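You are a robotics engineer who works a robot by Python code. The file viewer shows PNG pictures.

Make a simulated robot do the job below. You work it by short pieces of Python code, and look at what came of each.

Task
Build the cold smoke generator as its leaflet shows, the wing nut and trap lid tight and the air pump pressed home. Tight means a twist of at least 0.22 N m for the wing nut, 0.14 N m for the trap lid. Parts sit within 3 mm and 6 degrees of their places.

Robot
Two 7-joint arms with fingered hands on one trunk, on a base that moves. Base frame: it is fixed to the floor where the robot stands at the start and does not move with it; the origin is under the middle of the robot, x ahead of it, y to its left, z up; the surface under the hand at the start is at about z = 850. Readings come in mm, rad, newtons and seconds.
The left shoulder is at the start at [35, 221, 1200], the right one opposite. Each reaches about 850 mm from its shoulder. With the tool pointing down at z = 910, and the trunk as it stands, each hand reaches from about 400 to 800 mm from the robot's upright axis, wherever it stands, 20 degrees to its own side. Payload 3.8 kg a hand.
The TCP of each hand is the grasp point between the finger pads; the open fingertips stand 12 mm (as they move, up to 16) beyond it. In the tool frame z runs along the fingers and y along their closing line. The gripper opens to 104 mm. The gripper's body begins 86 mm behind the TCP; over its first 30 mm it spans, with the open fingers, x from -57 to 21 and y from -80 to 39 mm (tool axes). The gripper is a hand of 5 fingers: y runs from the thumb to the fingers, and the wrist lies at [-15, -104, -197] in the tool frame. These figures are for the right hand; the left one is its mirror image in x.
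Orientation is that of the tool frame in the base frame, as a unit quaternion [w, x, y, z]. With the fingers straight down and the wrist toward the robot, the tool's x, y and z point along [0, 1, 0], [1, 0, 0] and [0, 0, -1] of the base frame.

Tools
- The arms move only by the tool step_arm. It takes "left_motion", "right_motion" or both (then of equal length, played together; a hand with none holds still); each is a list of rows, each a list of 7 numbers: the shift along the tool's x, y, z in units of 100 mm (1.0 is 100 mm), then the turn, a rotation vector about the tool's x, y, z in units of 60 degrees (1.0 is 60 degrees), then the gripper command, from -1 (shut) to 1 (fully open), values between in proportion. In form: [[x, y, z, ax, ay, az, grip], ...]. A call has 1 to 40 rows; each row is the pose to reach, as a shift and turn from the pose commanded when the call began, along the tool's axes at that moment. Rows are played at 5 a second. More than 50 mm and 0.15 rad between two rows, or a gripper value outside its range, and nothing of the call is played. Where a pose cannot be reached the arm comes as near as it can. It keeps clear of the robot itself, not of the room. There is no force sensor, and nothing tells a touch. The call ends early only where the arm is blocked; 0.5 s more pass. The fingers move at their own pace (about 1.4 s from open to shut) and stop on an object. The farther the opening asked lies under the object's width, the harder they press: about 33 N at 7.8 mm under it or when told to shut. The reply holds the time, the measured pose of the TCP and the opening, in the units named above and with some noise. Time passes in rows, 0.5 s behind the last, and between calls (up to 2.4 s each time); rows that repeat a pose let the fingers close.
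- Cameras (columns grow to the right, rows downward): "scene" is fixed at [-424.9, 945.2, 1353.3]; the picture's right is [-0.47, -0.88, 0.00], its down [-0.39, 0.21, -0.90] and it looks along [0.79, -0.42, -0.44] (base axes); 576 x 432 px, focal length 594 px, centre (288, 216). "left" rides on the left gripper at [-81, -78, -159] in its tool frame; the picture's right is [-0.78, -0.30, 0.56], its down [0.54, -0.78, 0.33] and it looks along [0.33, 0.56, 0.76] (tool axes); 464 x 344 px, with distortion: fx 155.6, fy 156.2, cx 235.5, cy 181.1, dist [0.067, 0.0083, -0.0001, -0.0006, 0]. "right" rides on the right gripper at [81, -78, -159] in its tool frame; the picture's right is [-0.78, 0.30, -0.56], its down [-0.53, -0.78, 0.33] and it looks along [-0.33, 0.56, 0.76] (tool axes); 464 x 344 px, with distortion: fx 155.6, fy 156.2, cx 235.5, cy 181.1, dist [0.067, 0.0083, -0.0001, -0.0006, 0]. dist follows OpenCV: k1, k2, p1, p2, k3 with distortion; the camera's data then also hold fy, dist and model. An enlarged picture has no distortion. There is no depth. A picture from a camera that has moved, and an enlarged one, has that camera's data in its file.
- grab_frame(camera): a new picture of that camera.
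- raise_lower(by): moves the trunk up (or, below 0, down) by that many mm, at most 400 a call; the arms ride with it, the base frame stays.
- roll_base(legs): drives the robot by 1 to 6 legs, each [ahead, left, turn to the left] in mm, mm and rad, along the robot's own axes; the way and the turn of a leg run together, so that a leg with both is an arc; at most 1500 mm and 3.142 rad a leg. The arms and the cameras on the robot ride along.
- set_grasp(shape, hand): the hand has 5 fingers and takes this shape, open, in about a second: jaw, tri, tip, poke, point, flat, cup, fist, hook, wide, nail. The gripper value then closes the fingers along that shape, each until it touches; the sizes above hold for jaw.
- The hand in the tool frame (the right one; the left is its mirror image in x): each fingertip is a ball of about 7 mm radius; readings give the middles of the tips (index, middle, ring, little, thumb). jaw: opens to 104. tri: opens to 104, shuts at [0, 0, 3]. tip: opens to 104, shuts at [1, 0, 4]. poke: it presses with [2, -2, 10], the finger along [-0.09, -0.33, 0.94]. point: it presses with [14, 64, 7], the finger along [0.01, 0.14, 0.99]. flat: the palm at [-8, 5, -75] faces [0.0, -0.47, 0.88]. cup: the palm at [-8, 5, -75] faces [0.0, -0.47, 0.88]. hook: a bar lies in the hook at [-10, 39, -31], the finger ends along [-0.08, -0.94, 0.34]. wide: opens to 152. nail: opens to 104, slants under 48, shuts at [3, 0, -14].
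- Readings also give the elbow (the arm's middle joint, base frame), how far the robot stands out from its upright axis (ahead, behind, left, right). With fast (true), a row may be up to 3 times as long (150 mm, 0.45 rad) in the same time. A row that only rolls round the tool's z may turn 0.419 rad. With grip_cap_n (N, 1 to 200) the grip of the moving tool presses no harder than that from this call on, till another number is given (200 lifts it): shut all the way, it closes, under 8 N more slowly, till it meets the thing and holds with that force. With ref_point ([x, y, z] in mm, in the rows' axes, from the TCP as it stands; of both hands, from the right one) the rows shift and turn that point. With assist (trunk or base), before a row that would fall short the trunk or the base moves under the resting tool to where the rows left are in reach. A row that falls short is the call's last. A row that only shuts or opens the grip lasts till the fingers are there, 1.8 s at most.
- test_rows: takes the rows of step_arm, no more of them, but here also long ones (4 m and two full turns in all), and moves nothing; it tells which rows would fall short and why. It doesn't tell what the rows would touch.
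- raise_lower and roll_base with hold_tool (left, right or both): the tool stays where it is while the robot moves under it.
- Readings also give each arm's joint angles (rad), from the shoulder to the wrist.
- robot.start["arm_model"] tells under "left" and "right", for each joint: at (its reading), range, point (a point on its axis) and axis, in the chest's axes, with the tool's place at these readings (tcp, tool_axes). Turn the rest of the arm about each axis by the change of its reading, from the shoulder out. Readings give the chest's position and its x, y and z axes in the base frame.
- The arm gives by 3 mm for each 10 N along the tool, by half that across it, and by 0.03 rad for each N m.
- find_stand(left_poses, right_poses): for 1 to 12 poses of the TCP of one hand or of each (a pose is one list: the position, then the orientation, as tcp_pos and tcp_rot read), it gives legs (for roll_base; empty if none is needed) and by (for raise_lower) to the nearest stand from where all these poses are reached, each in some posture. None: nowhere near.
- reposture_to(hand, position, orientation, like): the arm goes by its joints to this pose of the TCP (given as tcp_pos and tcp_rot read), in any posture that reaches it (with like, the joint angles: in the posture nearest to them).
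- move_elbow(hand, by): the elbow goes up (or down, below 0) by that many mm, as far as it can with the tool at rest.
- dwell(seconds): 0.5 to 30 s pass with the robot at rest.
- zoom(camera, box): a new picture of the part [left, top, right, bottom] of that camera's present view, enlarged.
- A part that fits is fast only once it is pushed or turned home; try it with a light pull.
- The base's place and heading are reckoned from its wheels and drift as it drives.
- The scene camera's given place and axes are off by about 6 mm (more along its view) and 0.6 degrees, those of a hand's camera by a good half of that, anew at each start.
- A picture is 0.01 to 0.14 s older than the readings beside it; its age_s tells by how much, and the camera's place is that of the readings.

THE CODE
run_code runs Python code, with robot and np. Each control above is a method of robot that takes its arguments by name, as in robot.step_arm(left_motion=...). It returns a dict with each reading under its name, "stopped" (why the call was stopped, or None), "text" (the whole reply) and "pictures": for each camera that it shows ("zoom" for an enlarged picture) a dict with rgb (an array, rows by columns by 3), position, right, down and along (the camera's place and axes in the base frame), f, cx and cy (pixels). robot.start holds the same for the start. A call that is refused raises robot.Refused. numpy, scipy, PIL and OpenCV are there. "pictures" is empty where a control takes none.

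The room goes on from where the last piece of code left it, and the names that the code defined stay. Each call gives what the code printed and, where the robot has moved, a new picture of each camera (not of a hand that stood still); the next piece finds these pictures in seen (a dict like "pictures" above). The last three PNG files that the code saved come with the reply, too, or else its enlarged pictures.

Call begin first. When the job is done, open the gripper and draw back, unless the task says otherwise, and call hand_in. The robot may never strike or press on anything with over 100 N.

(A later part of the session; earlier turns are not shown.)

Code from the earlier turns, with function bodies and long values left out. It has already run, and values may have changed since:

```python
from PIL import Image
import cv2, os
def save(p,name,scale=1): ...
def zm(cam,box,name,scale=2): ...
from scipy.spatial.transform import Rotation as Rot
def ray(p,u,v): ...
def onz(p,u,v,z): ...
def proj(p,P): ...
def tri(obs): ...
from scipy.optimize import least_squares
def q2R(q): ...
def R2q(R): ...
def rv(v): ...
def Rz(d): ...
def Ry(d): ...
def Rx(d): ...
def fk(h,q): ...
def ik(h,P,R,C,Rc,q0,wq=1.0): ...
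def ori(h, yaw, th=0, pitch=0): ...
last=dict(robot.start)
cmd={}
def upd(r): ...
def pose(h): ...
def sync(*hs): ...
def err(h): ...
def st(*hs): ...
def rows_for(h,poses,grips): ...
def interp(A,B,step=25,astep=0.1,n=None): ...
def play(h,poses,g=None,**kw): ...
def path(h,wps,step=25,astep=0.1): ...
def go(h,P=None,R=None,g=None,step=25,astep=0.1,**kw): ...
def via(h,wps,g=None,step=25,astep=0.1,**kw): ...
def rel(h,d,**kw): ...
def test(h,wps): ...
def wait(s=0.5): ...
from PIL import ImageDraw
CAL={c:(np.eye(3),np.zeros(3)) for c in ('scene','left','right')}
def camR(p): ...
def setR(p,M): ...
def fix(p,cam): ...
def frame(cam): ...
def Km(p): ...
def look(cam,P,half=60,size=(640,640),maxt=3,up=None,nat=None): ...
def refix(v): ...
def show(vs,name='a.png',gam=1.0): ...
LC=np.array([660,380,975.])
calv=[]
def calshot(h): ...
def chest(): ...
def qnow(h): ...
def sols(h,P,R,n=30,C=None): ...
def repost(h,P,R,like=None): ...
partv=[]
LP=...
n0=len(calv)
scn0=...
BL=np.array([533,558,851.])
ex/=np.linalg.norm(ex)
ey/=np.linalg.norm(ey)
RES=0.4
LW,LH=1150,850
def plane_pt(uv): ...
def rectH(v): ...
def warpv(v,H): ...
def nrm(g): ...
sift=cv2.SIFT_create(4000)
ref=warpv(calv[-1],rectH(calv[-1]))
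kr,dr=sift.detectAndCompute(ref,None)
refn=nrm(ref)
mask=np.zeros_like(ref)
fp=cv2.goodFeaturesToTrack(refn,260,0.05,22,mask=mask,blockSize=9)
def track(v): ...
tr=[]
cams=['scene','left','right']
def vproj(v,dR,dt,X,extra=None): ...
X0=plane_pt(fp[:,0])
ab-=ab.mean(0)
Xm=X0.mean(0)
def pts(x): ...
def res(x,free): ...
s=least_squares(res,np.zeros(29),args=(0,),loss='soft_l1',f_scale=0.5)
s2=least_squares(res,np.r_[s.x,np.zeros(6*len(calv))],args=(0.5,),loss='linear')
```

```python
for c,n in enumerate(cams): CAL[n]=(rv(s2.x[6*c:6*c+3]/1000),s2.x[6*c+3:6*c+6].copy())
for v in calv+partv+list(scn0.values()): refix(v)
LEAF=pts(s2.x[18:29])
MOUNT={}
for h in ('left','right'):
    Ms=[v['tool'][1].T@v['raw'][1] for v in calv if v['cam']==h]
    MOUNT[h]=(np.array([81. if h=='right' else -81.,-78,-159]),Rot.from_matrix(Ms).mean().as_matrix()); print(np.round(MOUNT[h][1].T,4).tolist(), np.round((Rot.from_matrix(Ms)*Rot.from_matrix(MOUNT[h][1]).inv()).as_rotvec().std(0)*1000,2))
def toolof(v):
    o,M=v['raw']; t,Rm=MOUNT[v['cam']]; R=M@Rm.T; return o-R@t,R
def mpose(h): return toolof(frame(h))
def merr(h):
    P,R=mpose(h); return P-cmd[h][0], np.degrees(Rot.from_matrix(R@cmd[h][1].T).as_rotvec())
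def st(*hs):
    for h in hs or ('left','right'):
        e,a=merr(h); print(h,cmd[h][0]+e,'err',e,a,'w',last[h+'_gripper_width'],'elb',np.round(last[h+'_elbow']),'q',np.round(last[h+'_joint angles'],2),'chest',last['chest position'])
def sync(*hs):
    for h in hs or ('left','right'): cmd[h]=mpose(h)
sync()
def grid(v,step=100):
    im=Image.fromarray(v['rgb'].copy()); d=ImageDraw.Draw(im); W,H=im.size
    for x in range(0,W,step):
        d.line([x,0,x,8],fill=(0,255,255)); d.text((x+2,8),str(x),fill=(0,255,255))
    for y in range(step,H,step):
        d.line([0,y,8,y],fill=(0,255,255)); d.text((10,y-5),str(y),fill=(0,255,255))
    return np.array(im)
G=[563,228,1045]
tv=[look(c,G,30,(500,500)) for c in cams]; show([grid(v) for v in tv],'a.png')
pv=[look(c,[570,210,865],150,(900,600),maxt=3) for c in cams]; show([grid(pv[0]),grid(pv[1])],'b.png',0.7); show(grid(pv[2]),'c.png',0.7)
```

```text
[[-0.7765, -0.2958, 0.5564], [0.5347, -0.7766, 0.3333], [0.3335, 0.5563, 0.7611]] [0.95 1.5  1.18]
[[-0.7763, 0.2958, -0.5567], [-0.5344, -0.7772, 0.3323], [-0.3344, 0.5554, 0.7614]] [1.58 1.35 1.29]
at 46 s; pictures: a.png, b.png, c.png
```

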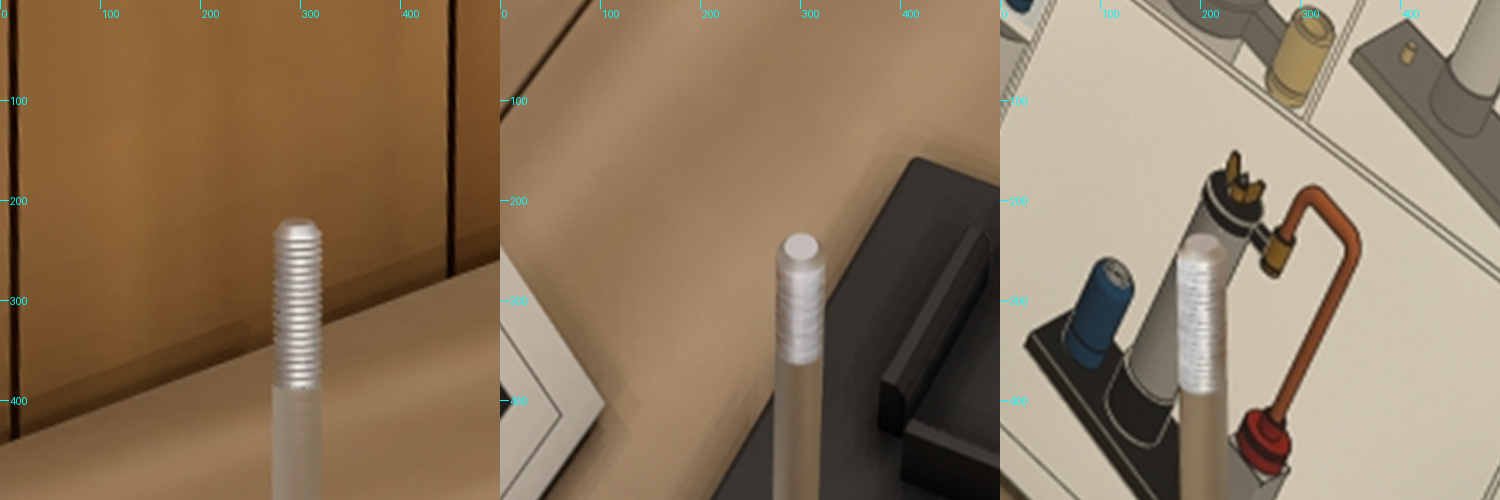

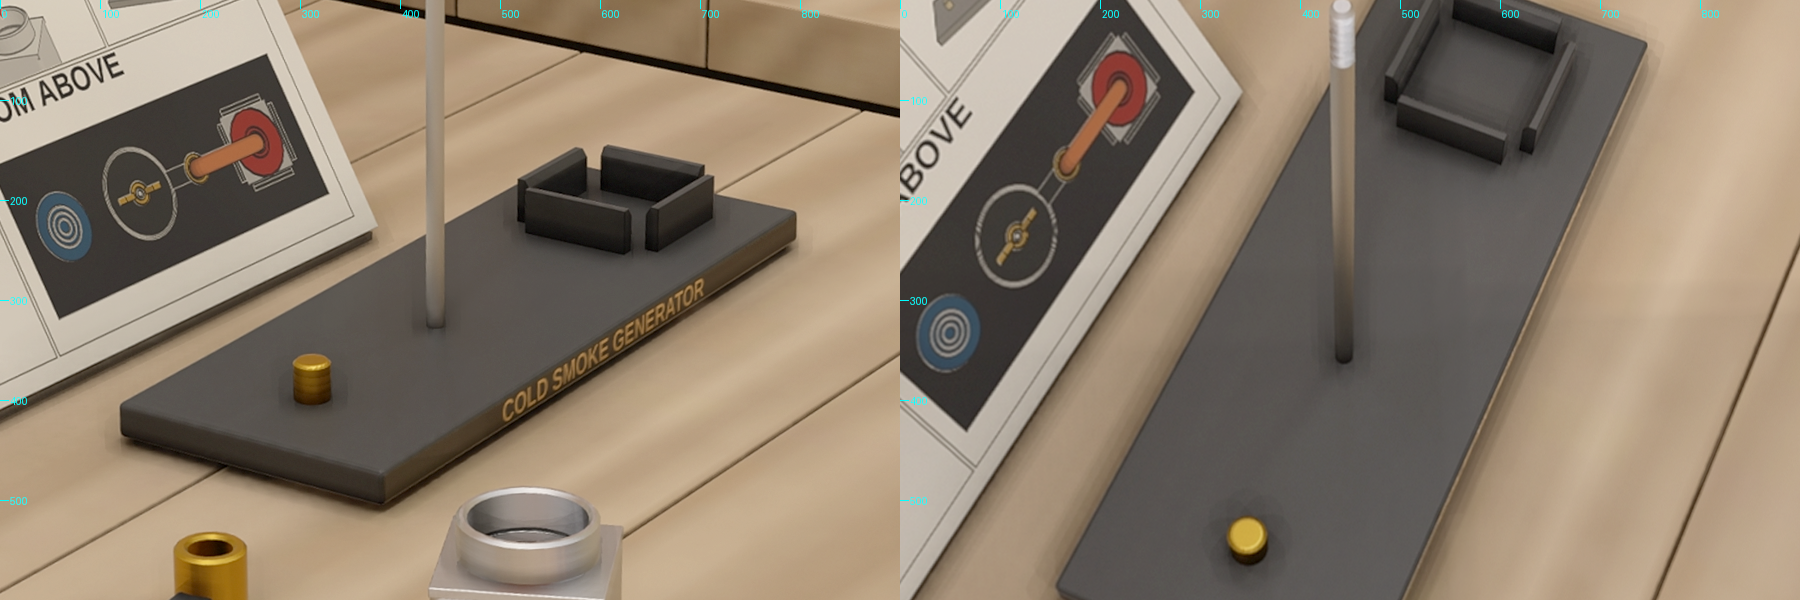

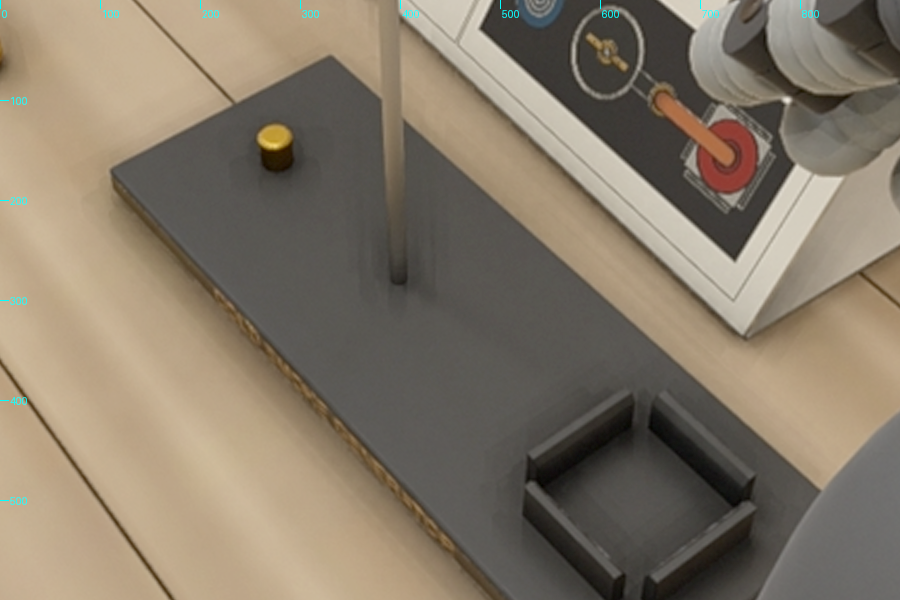

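```python
ROD,e=tri([(tv[0],297.5,222),(tv[1],301,246),(tv[2],202,244)]); print('rodtip',ROD,e)
print('rod base',tri([(pv[0],435.5,323.5),(pv[1],444,356),(pv[2],398.5,279)]))
print('nipple top',tri([(pv[0],312,362),(pv[1],347.5,533),(pv[2],274.5,136)]))
print('corner BL',tri([(pv[0],121,406),(pv[1],157,584),(pv[2],332,56)]))
print('corner FL',tri([(pv[0],385,473),(pv[2],112,171)]))
print('corner FR',tri([(pv[0],796,213),(pv[1],747,44)]))
print('holder wall left, ends',tri([(pv[0],526,191),(pv[1],499,99),(pv[2],628,391)]),tri([(pv[0],628,211),(pv[1],604,137),(pv[2],528,455)]))
surv=[]
def survey(h,items):
    out={}
    for n,(P,half) in items.items():
        try: out[n]=look(h,P,half,(600,600),maxt=2)
        except Exception as e: print(n,e)
    return out
IT=dict(cup=([610,735,870],50),red=([495,725,860],45),grate=([392,845,875],45),brass=([417,765,980],40),pipe=([445,680,980],110),barrel=([258,830,990],50),pump=([342,615,890],45),lid=([400,435,865],60),jar=([305,378,900],60))
sv0=survey('scene',IT); sv1=survey('left',IT)
def sheet(d,name,cols=3,sz=600,gam=0.75):
    ims=[grid(v) for v in d]; ims+=[np.zeros_like(ims[0])]*((-len(ims))%cols)
    show(np.vstack([np.hstack(ims[i:i+cols]) for i in range(0,len(ims),cols)]),name,gam)
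sheet(list(sv0.values()),'a.png'); sheet(list(sv1.values()),'b.png')
```

```text
rodtip [ 556.72  225.31 1049.11] [0.29, 0.27, 0.53]
rod base (array([556.81, 225.32, 864.07]), [0.45, 0.29, 0.62])
nipple top (array([530.67, 292.13, 875.98]), [0.28, 0.4, 0.47])
corner BL (array([563.8 , 342.36, 862.21]), [0.28, 0.34, 0.39])
corner FL (array([472.51, 305.69, 862.38]), [0.07, 0.07])
corner FR (array([569.92,  58.09, 862.56]), [0.02, 0.02])
holder wall left, ends (array([608.76, 148.23, 878.71]), [0.52, 0.23, 0.53]) (array([571.48, 133.82, 879.57]), [0.43, 0.94, 0.6])
barrel not in view of left
at 46 s; pictures: a.png, b.png
```

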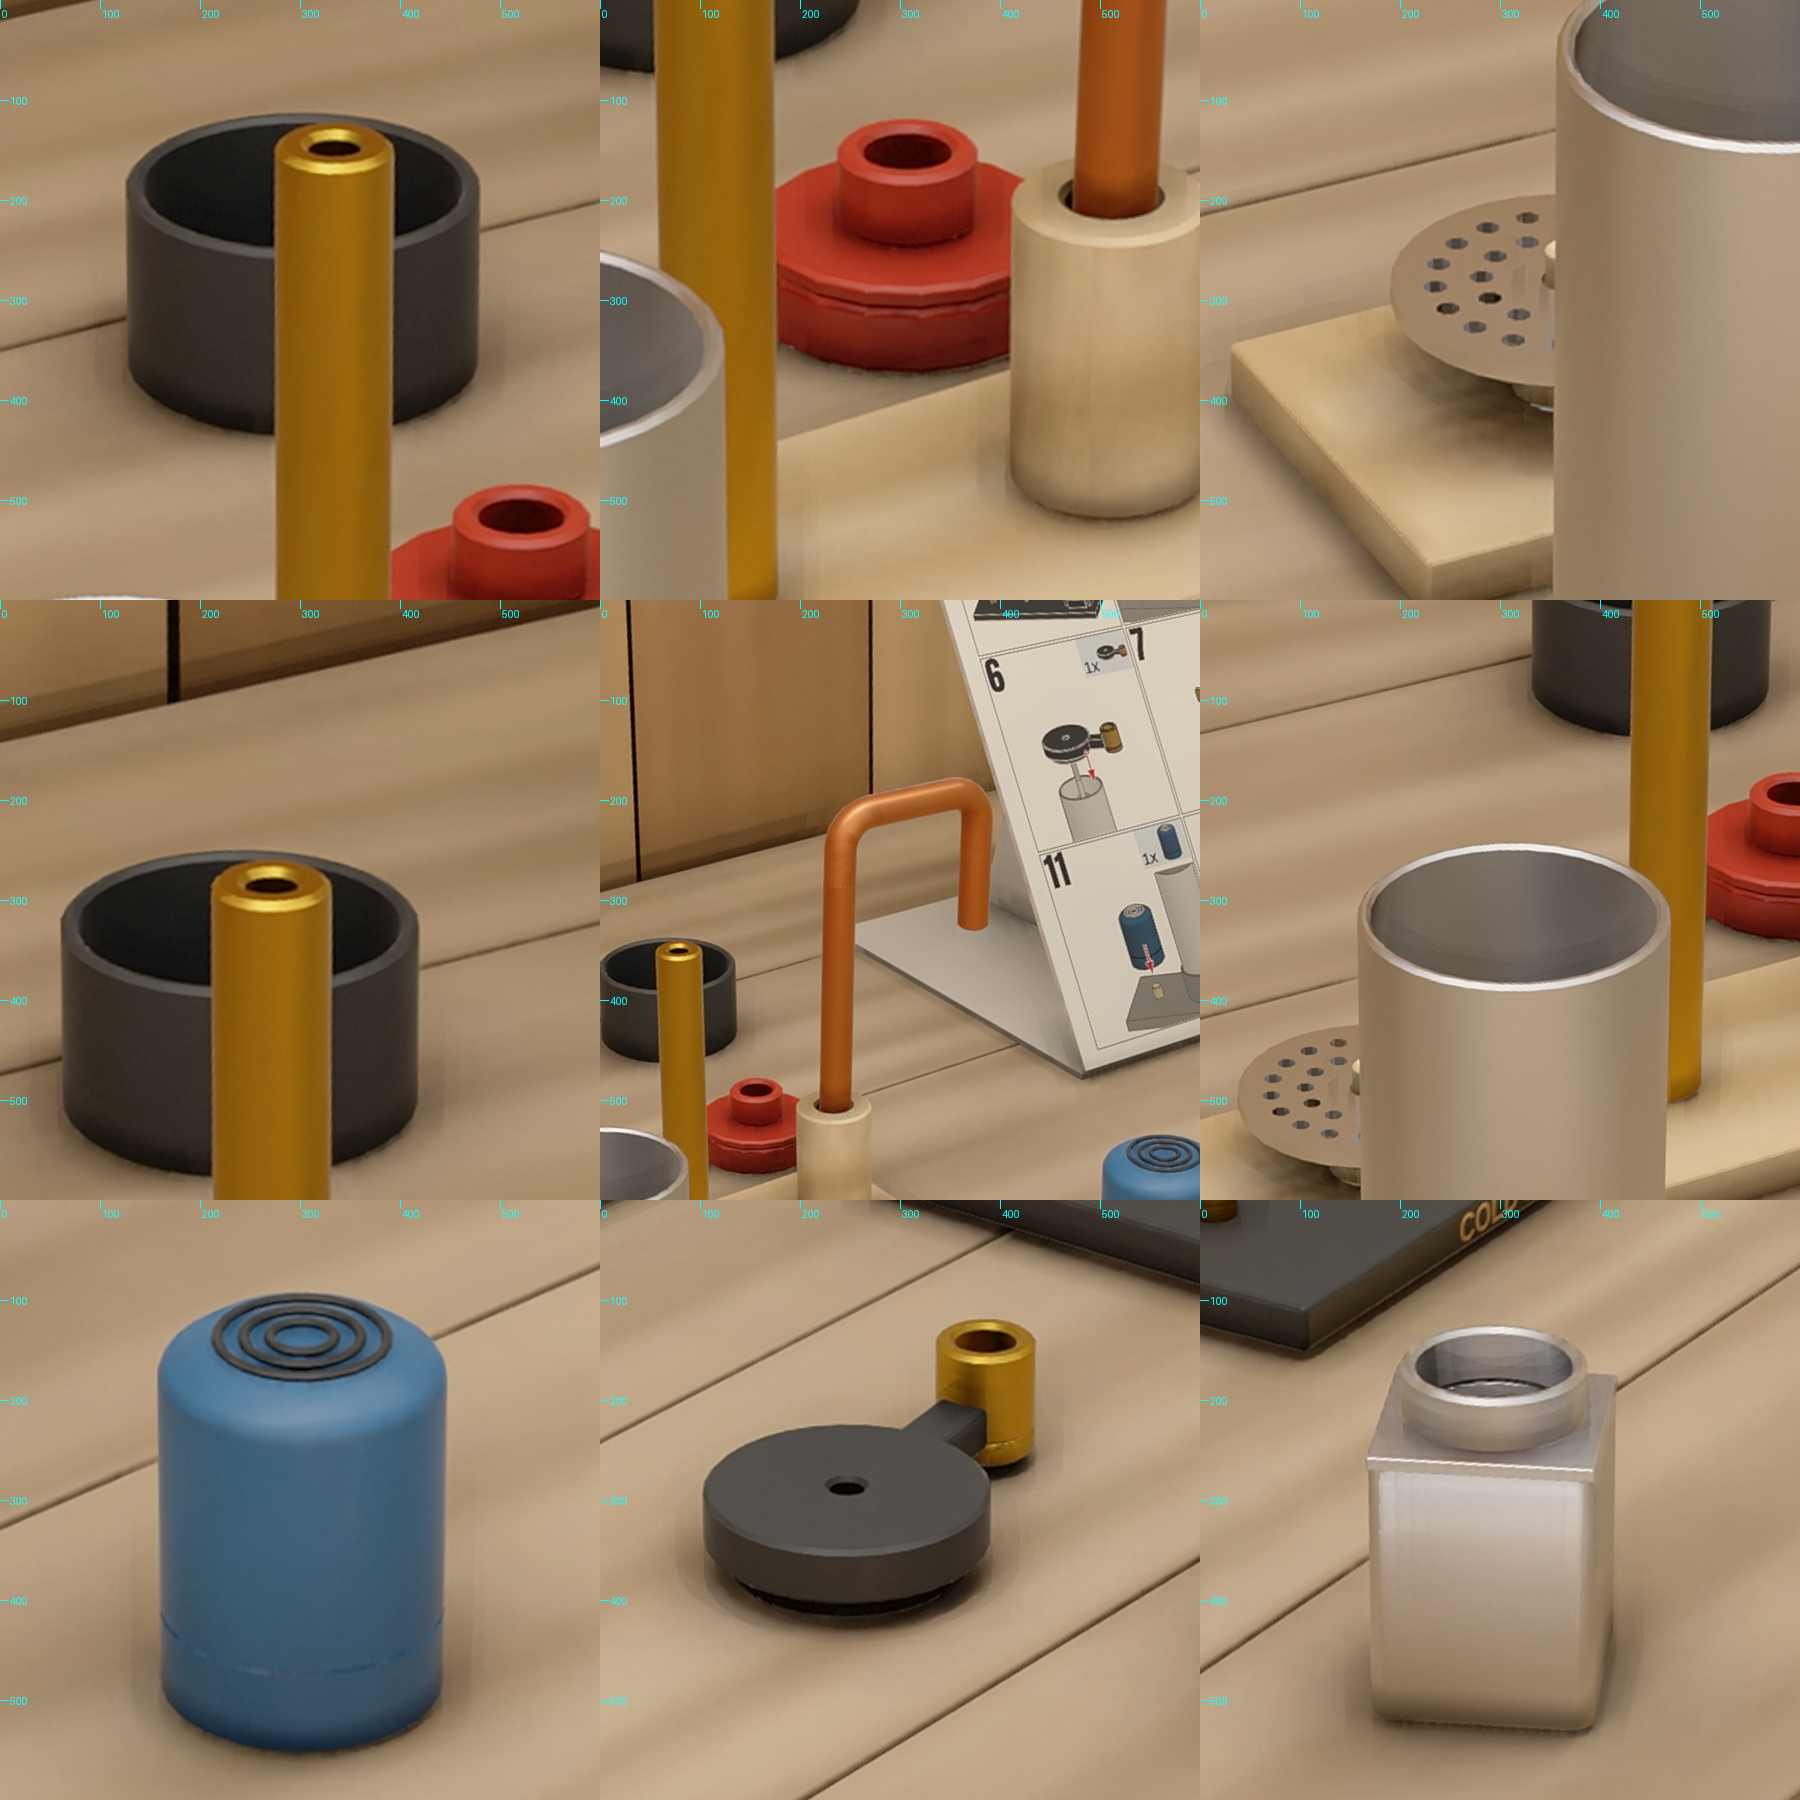

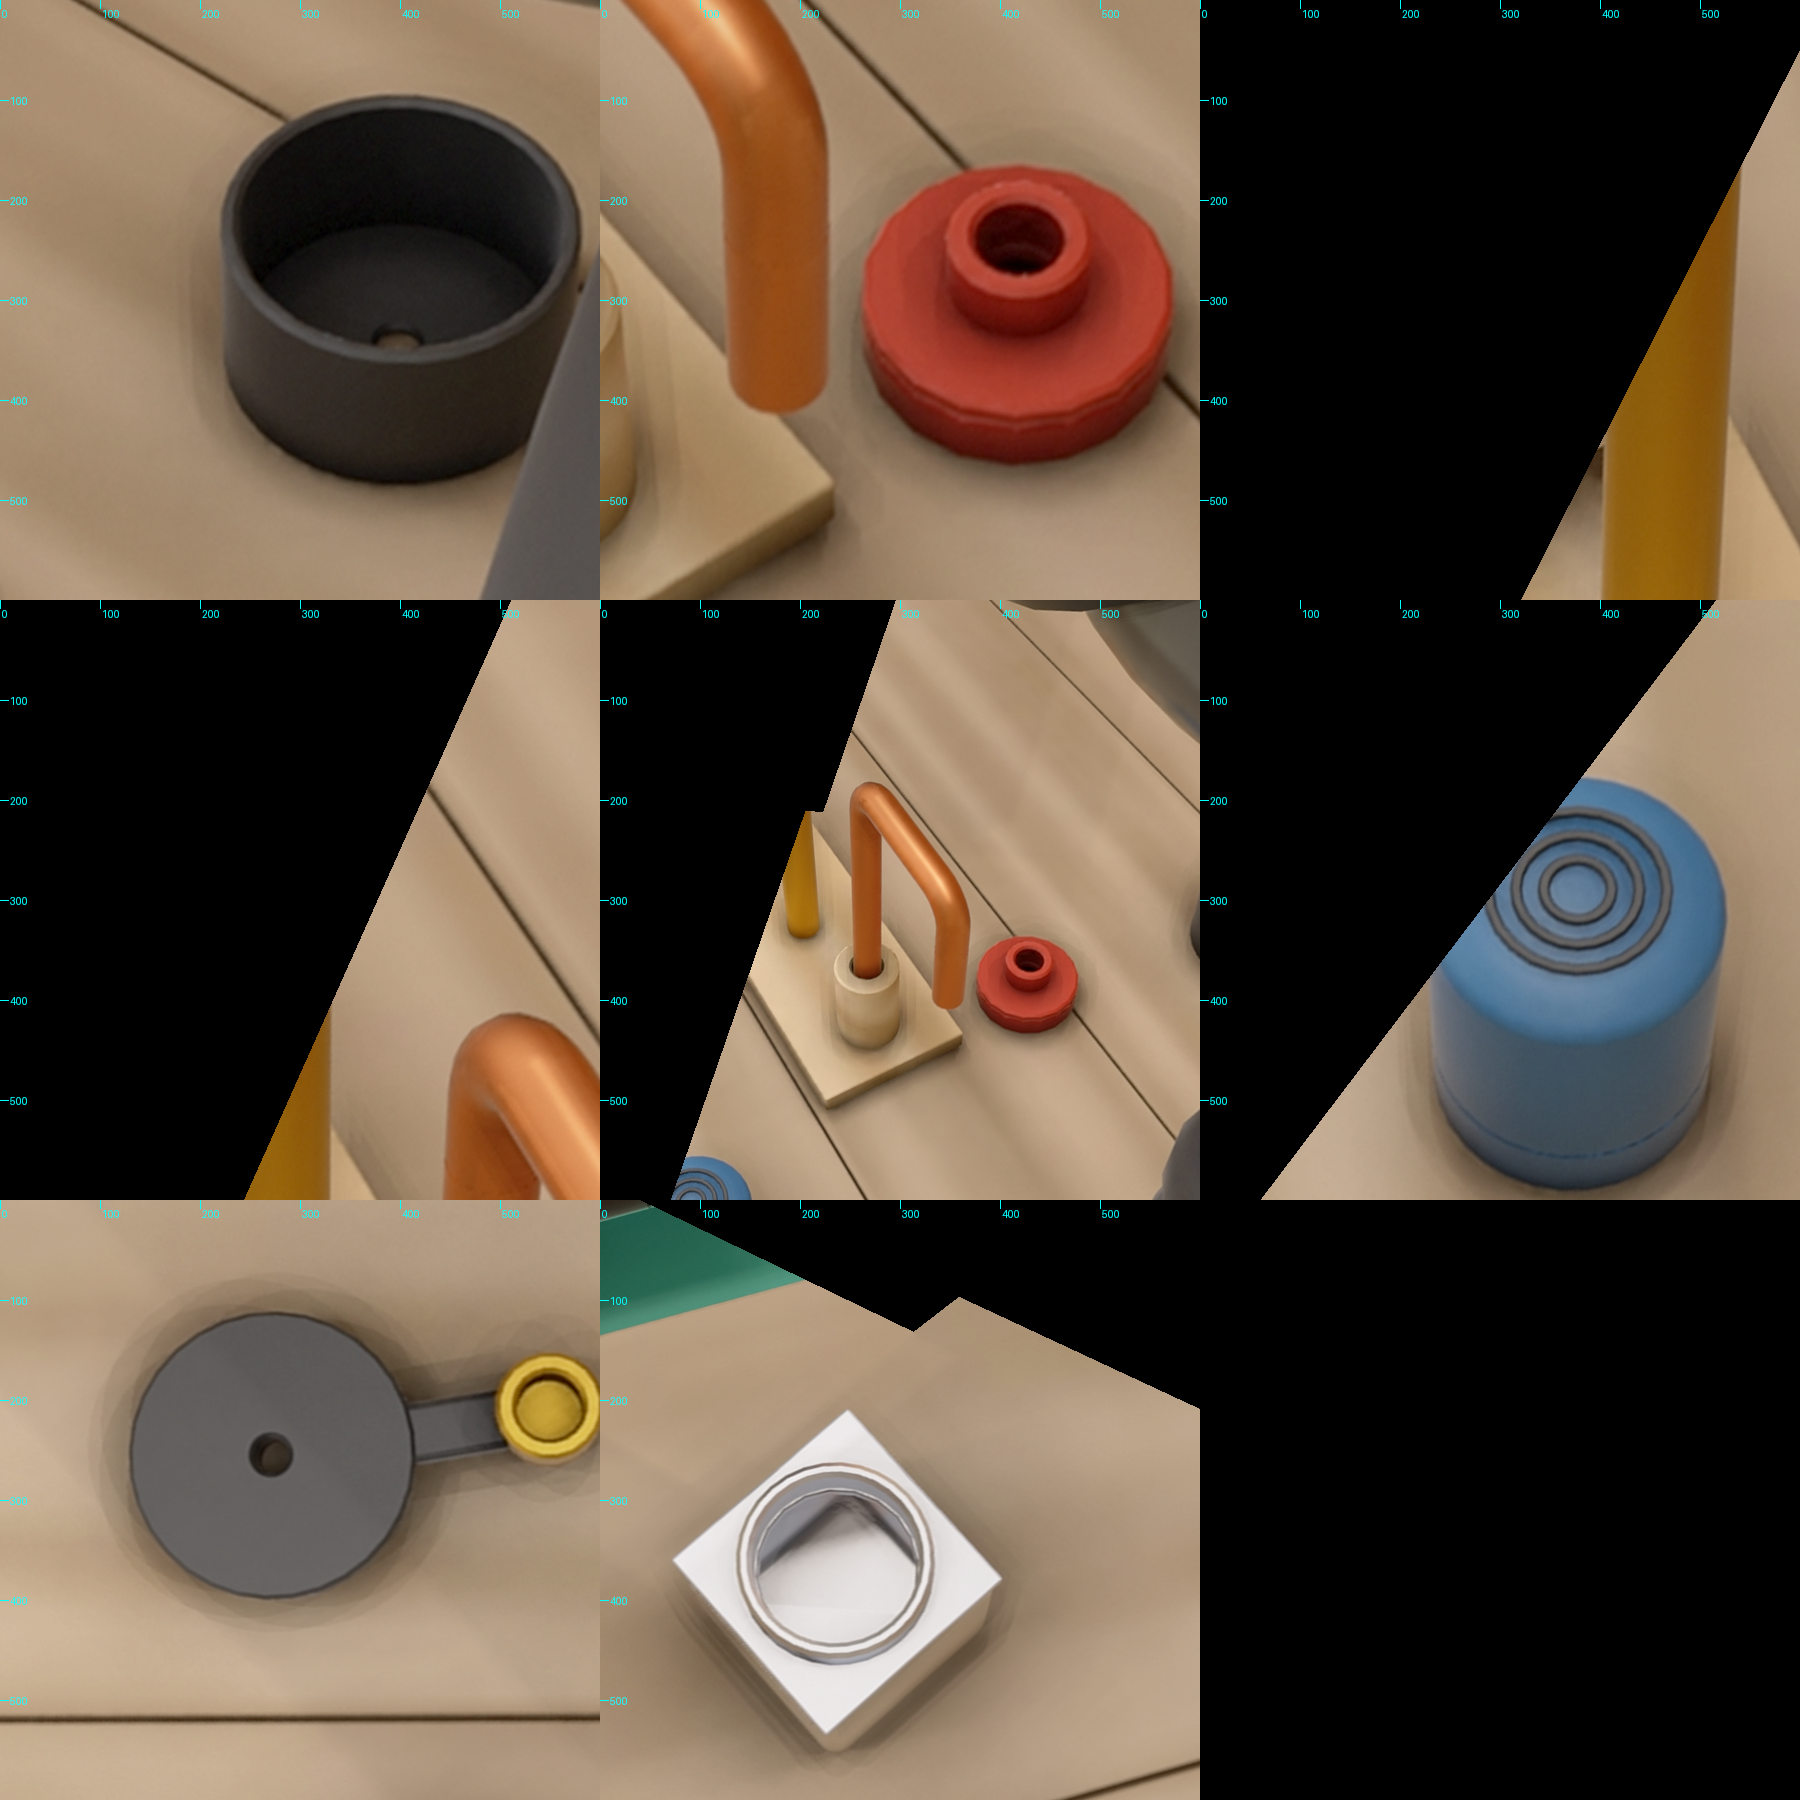

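```python
def mm(v,P): return ((np.array(P)-v['position'])@v['along'])/v['f']
def rep(n,obs,wpx=None):
    P,e=tri(obs); print(n,P,e,'' if wpx is None else ['%.1f'%(w*mm(o[0],P)) for w,o in zip(wpx,obs)]); return P
CUP=rep('cup rim',[(sv0['cup'],303,185),(sv1['cup'],400,228)],[353,358])
RED=rep('red top',[(sv0['red'],308,152),(sv1['red'],419,237)],[141,146])
PUMP=rep('pump top',[(sv0['pump'],302,136),(sv1['pump'],378,288)],[288,296])
LID=rep('lid top',[(sv0['lid'],246,286),(sv1['lid'],271,254)],[288,284])
LIDO=rep('lid outlet',[(sv0['lid'],385,138),(sv1['lid'],550,205)],[99,104])
JAR=rep('jar top',[(sv0['jar'],294,164),(sv1['jar'],236,358)],[185,195])
print(test('left',[([300,760,1200],ori('left',40,0,0))]))
go('left',[300,760,1200],ori('left',40,0,0)); wait(); st('left')
IT['wing']=([135,805,865],40)
sv0['wing']=look('scene',*IT['wing'],(600,600))
sv2=survey('left',IT); sheet([sv2[k] for k in ['cup','red','grate','brass','pipe','barrel','pump','wing']]+[sv0['wing']],'b.png')
```

```text
cup rim [626.8  730.76 882.9 ] [0.53, 0.53] ['59.4', '59.1']
red top [511.68 719.77 876.06] [0.08, 0.08] ['21.3', '21.4']
pump top [354.85 609.1  910.31] [0.11, 0.11] ['43.3', '42.5']
lid top [406.81 443.37 867.39] [0.11, 0.11] ['57.6', '56.6']
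lid outlet [433.06 393.98 877.49] [0.15, 0.15] ['20.5', '20.1']
jar top [321.2  367.   920.94] [0.07, 0.07] ['37.3', '37.0']
every row is in reach
left fingertips at the last pose, as now bent (base frame): [[348.0, 791.0, 1199.0], [337.0, 805.0, 1198.0], [327.0, 818.0, 1202.0], [315.0, 828.0, 1221.0], [255.0, 720.0, 1200.0]]
left [ 302.05  758.07 1199.56] err [ 2.05 -1.93 -0.44] [-0.09  0.47  0.32] w 103.8 elb [-103.  680. 1303.] q [-0.2   1.91  0.64  1.74  1.54 -1.35  0.72] chest [-24.4, 189.2, 1205.5]
lid not in view of left
jar not in view of left
at 50 s; pictures: scene, left, b.png
```

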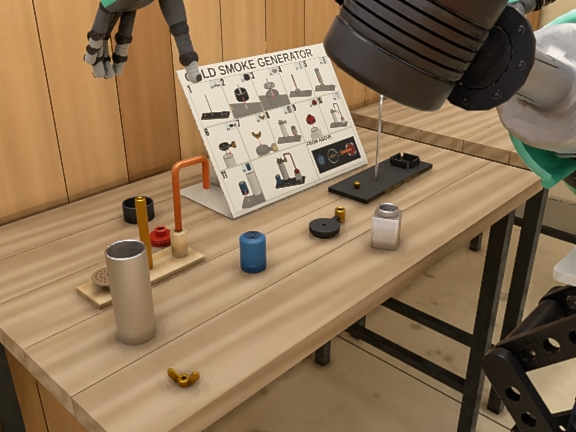

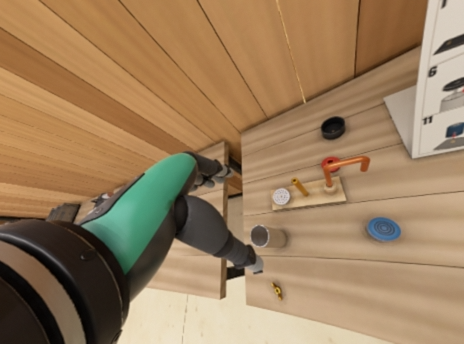

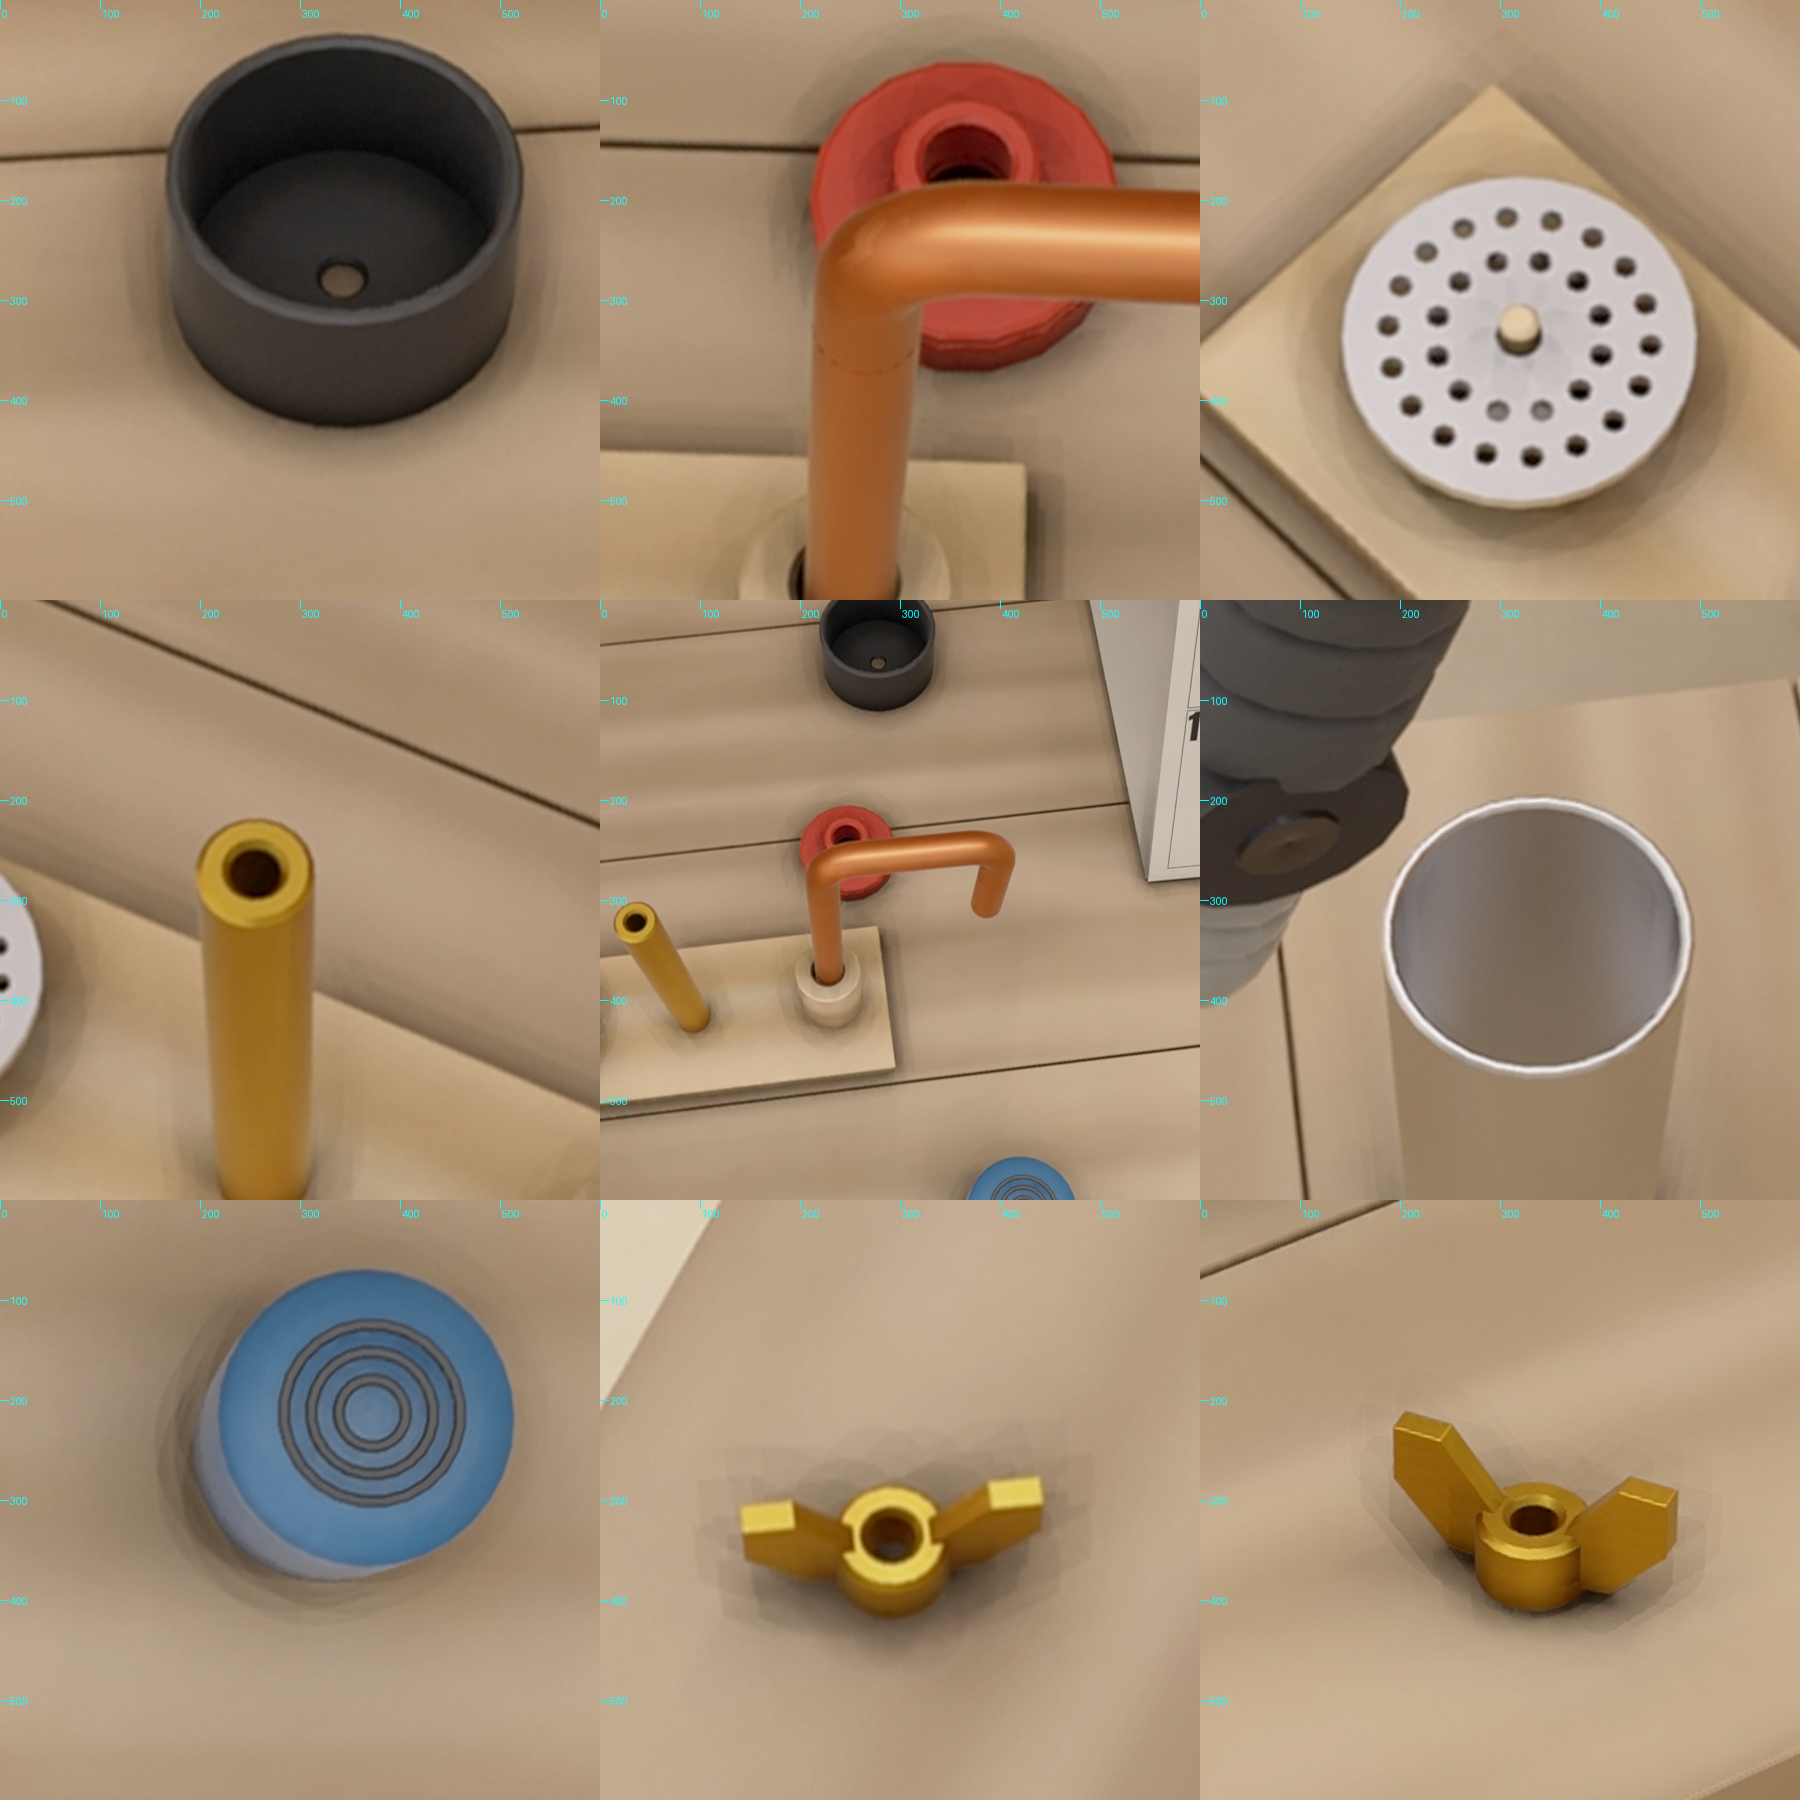

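```python
CUP=rep('cup rim',[(sv0['cup'],303,185),(sv1['cup'],400,228),(sv2['cup'],344,179)],[353,358,357])
rep('cup hole',[(sv1['cup'],398,340),(sv2['cup'],343,277)],[53,51])
GRATE=rep('grate',[(sv0['grate'],364,286),(sv2['grate'],319,336)],[348,354])
BRASS=rep('brass top',[(sv0['brass'],271,283),(sv2['brass'],255,272)],[120,118])
BARREL=rep('barrel top',[(sv0['barrel'],314,316),(sv2['barrel'],338,336)],[312,310])
rep('pump',[(sv0['pump'],302,136),(sv1['pump'],378,288),(sv2['pump'],372,212)])
WING=rep('wing hub top',[(sv0['wing'],334,314),(sv2['wing'],291,334)],[106,106])
W1=rep('wing tip1',[(sv0['wing'],222,226),(sv2['wing'],167,316)]); W2=rep('wing tip2',[(sv0['wing'],448,290),(sv2['wing'],414,294)])
rep('pipe socket',[(sv0['pipe'],234,505),(sv1['pipe'],267,367),(sv2['pipe'],229,371)],[75,66,68])
rep('pipe short end',[(sv0['pipe'],373,323),(sv1['pipe'],348,397),(sv2['pipe'],386,304)],[30,32,29])
rep('pipe corner1',[(sv0['pipe'],241,812),(sv2['pipe'],222,260)]) if 0 else None
print('table z', rep('rack corner top',[(sv1['pipe'],361,436),(sv2['pipe'],278,327)]))
for z in (848,850,852): print(z,onz(sv0['cup'],303,436,z),onz(sv2['cup'],344,427,z),np.linalg.norm((onz(sv0['cup'],303,436,z)-CUP)[:2]),np.linalg.norm((onz(sv2['cup'],344,427,z)-CUP)[:2]))
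for n,P in dict(cup=CUP-[0,0,12],grate=GRATE,brass=BRASS-[0,0,20],rod=ROD+[0,0,30],rodlow=ROD-[0,0,165]).items():
    for yaw in (-20,10,40,70):
        s_=sols('left',P,ori('left',yaw,35,0),6)
        print(n,yaw,[(round(m,2),q.round(1).tolist(),e.round().tolist()) for m,q,e in s_[:1]])
```

```text
cup rim [626.85 731.28 882.86] [0.48, 0.88, 0.87] ['59.4', '59.1', '59.3']
cup hole [628.33 732.36 851.41] [0.3, 0.3] ['9.1', '8.9']
grate [390.99 836.31 877.94] [0.95, 0.95] ['52.1', '52.5']
brass top [414.03 770.11 984.46] [0.6, 0.6] ['15.9', '15.6']
barrel top [264.76 827.14 983.55] [0.71, 0.71] ['52.6', '52.2']
pump [355.1  609.72 910.05] [0.62, 0.63, 1.14] 
wing hub top [136.14 800.98 861.07] [0.95, 0.95] ['14.2', '14.2']
wing tip1 [132.22 801.62 875.83] [14.48, 14.48] 
wing tip2 [139.88 799.86 867.33] [16.54, 16.54] 
pipe socket [436.01 708.51 904.21] [0.35, 0.79, 0.85] ['27.9', '28.1', '29.2']
pipe short end [457.36 647.99 961.57] [0.51, 0.87, 1.09] ['11.3', '11.6', '11.1']
rack corner top [476.98 697.8  856.26] [1.03, 1.03] 
table z [476.98 697.8  856.26]
848 [603.47 735.79 848.  ] [601.19 724.76 848.  ] 23.814187683973536 26.482152665144614
850 [599.41 736.61 850.  ] [599.98 724.46 850.  ] 27.955070994773155 27.722822884972363
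852 [595.35 737.42 852.  ] [598.78 724.15 852.  ] 32.09597797502049 28.96349311274787
cup -20 []
cup 10 []
cup 40 []
cup 70 [(np.float64(0.16), [1.4, 0.2, -1.6, 0.2, 1.2, -0.5, 1.3], [190.0, 536.0, 1118.0])]
grate -20 []
grate 10 []
grate 40 [(np.float64(0.49), [1.5, 0.1, 1.9, 1.0, -0.6, -1.3, -0.9], [184.0, 557.0, 1138.0])]
grate 70 [(np.float64(1.08), [0.9, 1.2, -1.1, 1.4, 0.8, -0.5, 1.6], [-65.0, 694.0, 1128.0])]
brass -20 []
brass 10 [(np.float64(0.43), [1.7, 0.1, 1.9, 0.9, -1.0, -1.6, -1.0], [182.0, 573.0, 1192.0])]
brass 40 [(np.float64(0.93), [1.5, 1.3, -1.6, 1.4, 1.8, -0.5, 0.5], [-54.0, 703.0, 1185.0])]
brass 70 [(np.float64(0.8), [0.6, 1.1, -0.5, 1.7, 0.7, -1.0, 1.6], [-67.0, 684.0, 1096.0])]
rod -20 [(np.float64(0.18), [1.4, 0.1, -1.0, 1.1, -1.7, 1.1, -2.8], [210.0, 503.0, 1142.0])]
rod 10 [(np.float64(0.67), [1.9, 0.3, -1.7, 1.5, 1.4, -0.7, 1.4], [190.0, 552.0, 1255.0])]
rod 40 [(np.float64(0.55), [1.8, 0.1, -1.7, 1.6, 0.9, -1.2, 2.2], [205.0, 522.0, 1253.0])]
rod 70 [(np.float64(0.29), [1.7, -0.1, -1.5, 1.3, -2.4, 1.7, -0.7], [229.0, 449.0, 1219.0])]
rodlow -20 [(np.float64(0.05), [1.7, -0.1, -2.5, 0.9, 0.4, 0.5, 2.4], [228.0, 456.0, 1204.0])]
rodlow 10 [(np.float64(0.62), [1.3, 0.2, -1.6, 1.3, 0.9, -0.6, 1.4], [184.0, 537.0, 1103.0])]
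rodlow 40 [(np.float64(0.51), [1.4, 0.1, -1.7, 1.4, 0.4, -1.0, 2.2], [201.0, 508.0, 1114.0])]
rodlow 70 [(np.float64(0.09), [0.7, -0.3, -0.9, 1.2, -0.5, -1.5, 2.0], [140.0, 363.0, 994.0])]
at 50 s; pictures: none, as the robot has not moved
```

```python
W1=rep('wing tip1',[(sv0['wing'],222,226),(sv2['wing'],414,294)]); W2=rep('wing tip2',[(sv0['wing'],448,290),(sv2['wing'],167,316)])
a=look('right',[120,235,750],450,(900,900),maxt=2); b=look('scene',[120,235,800],350,(900,900),maxt=2)
show([grid(a),grid(b)],'a.png',0.7)
```

```text
wing tip1 [146.47 813.77 870.58] [0.82, 0.82] 
wing tip2 [126.06 788.04 870.92] [0.97, 0.97]
at 50 s; pictures: a.png
```

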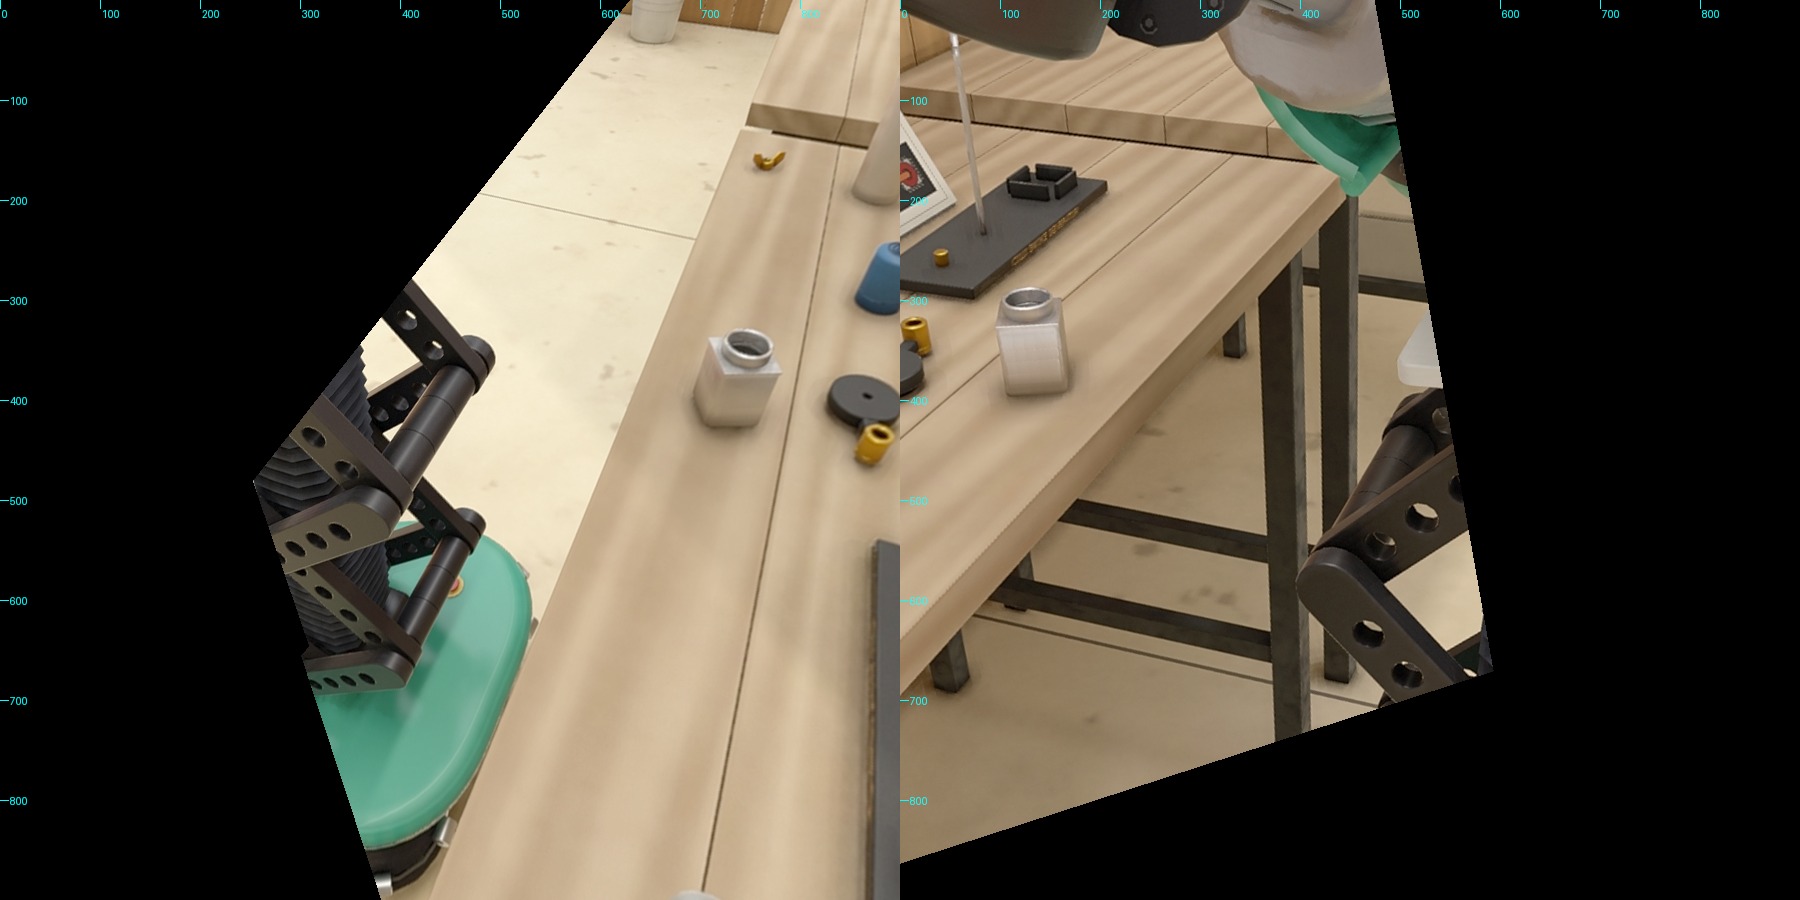

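```python
bx,by,bh=last['robot x, y, heading']; nn=np.array([np.cos(bh),np.sin(bh),0]); tt=np.array([-nn[1],nn[0],0]); B0=np.array([bx,by,0])
def loc(P): return np.array([(P-B0)@nn,(P-B0)@tt,P[2]])
P,e=tri([(a,478,350),(b,430,585)]); print('knee',loc(P),e)
for u,v in [(740,131),(600,490),(430,898)]: print('edge',loc(onz(a,u,v,850)))
for z in (250,300): print('base front',loc(onz(a,520,660,z)))
print('chest',loc(onz(b,455,195,1100)))
for k,P in dict(rod=ROD,cup=CUP,red=RED,grate=GRATE,brass=BRASS,barrel=BARREL,wing=WING,pump=PUMP,lid=LID,jar=JAR).items(): print(k,loc(P))
```

```text
knee [116.95 130.29 770.91] [1.59, 1.59]
edge [299.7  623.05 850.  ]
edge [305.73 -78.04 850.  ]
edge [ 303.18 -380.58  850.  ]
base front [229.62  68.76 250.  ]
base front [235.4  43.3 300. ]
chest [  68.04  219.71 1100.  ]
rod [ 552.5  -156.79 1049.11]
cup [787.8  296.59 882.86]
red [675.41 324.26 876.06]
grate [600.64 474.46 877.94]
brass [600.22 404.36 984.46]
barrel [478.61 508.03 983.55]
wing [348.66 526.39 861.07]
pump [490.6  272.42 910.31]
lid [484.14  98.85 867.39]
jar [377.92  55.51 920.94]
at 50 s; pictures: none, as the robot has not moved
```

```python
TW=[np.eye(3),np.zeros(3)]
def w_(P): return TW[0]@np.array(P,float)+TW[1]
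def fix(p,cam):
    q=dict(p); M=camR(p); o=np.array(p['position'],float); dR,dt=CAL[cam]
    if cam!='scene': M=TW[0]@M; o=w_(o)
    q['raw']=(o,M); q['position']=o+M@dt; setR(q,M@dR); q['cam']=cam; return q
def pose(h): return w_(last[h+'_tcp_pos']), TW[0]@q2R(last[h+'_tcp_rot'])
def chest(): return w_(last['chest position']), TW[0]@np.array(last['chest axes']).T
def elbow(h): return w_(last[h+'_elbow'])
def repost(h,P,R,like=None):
    kw={} if like is None else dict(like=[float(x) for x in like])
    r=upd(robot.reposture_to(hand=h,position=[float(x) for x in TW[0].T@(np.array(P)-TW[1])],orientation=R2q(TW[0].T@R),**kw)); wait(); sync(h); return r
def st(*hs):
    for h in hs or ('left','right'):
        e,a=merr(h); print(h,cmd[h][0]+e,'err',e,a,'w',last[h+'_gripper_width'],'elb',np.round(elbow(h)),'q',np.round(last[h+'_joint angles'],2),'chest z',last['chest position'][2])
def reloc(hs=('left','right'),apply=True):
    vs=[look(h,LC,280,(1300,1000),maxt=2) for h in hs]; ts=[track(v) for v in vs]
    def T(x): R=rv([0,0,x[2]/1000]); return R,LC-R@LC+[x[0],x[1],0]
    def f(x):
        R,t=T(x); X=(LEAF-t)@R
        return np.concatenate([(proj(v,X[i])-uv).ravel() for v,(i,uv) in zip(vs,ts)])
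    s=least_squares(f,np.zeros(3)); print('reloc',s.x,'rms',np.sqrt(np.mean(s.fun**2)).round(2),[len(t[0]) for t in ts])
    if apply:
        R,t=T(s.x); TW[1]=R@TW[1]+t; TW[0]=R@TW[0]; sync()
def drive(a,l,t=0):
    upd(robot.roll_base(legs=[[a,l,t]])); wait(2); sync(); print(last['robot x, y, heading'])
go('left',[260,560,1200],ori('left',25,15,0)); go('right',[440,-120,1150],ori('right',45,35,10)); wait()
reloc(apply=False)
drive(95,70); reloc(); reloc(('left',),False); reloc(('right',),False); st()
r=upd(robot.set_grasp(shape='tri',hand='left')); print(r['left_fingertips'],r['left_gripper_width'])
```

```text
reloc [-0.14  0.03 -0.73] rms 1.79 [259, 257]
[47.6, 286.3, 0.342]
reloc [ 0.06 -1.91 -0.63] rms 1.01 [257, 249]
reloc [ 0.53 -0.11  0.04] rms 0.74 [257]
reloc [-0.48 -0.41  0.13] rms 0.78 [249]
left [ 327.96  654.71 1201.93] err [0. 0. 0.] [0. 0. 0.] w 103.8 elb [ -67.  787. 1252.] q [ 0.01  1.68  0.71  2.26  1.71 -1.39  0.98] chest z 1204.3
right [ 506.    -21.89 1150.62] err [0. 0. 0.] [0. 0. 0.] w 103.7 elb [ 246. -159. 1081.] q [-0.05  1.07  0.92  1.66  2.03 -1.83 -0.16] chest z 1204.3
[[-7.9, 58.3, 2.8], [9.0, 58.2, 4.1], [25.3, -7.5, -53.2], [37.4, -8.8, -57.3], [-0.4, -59.4, 2.6]] 101.9
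at 59 s; pictures: scene, right, left, 376_zoom.png, 377_zoom.png, 378_zoom.png
```

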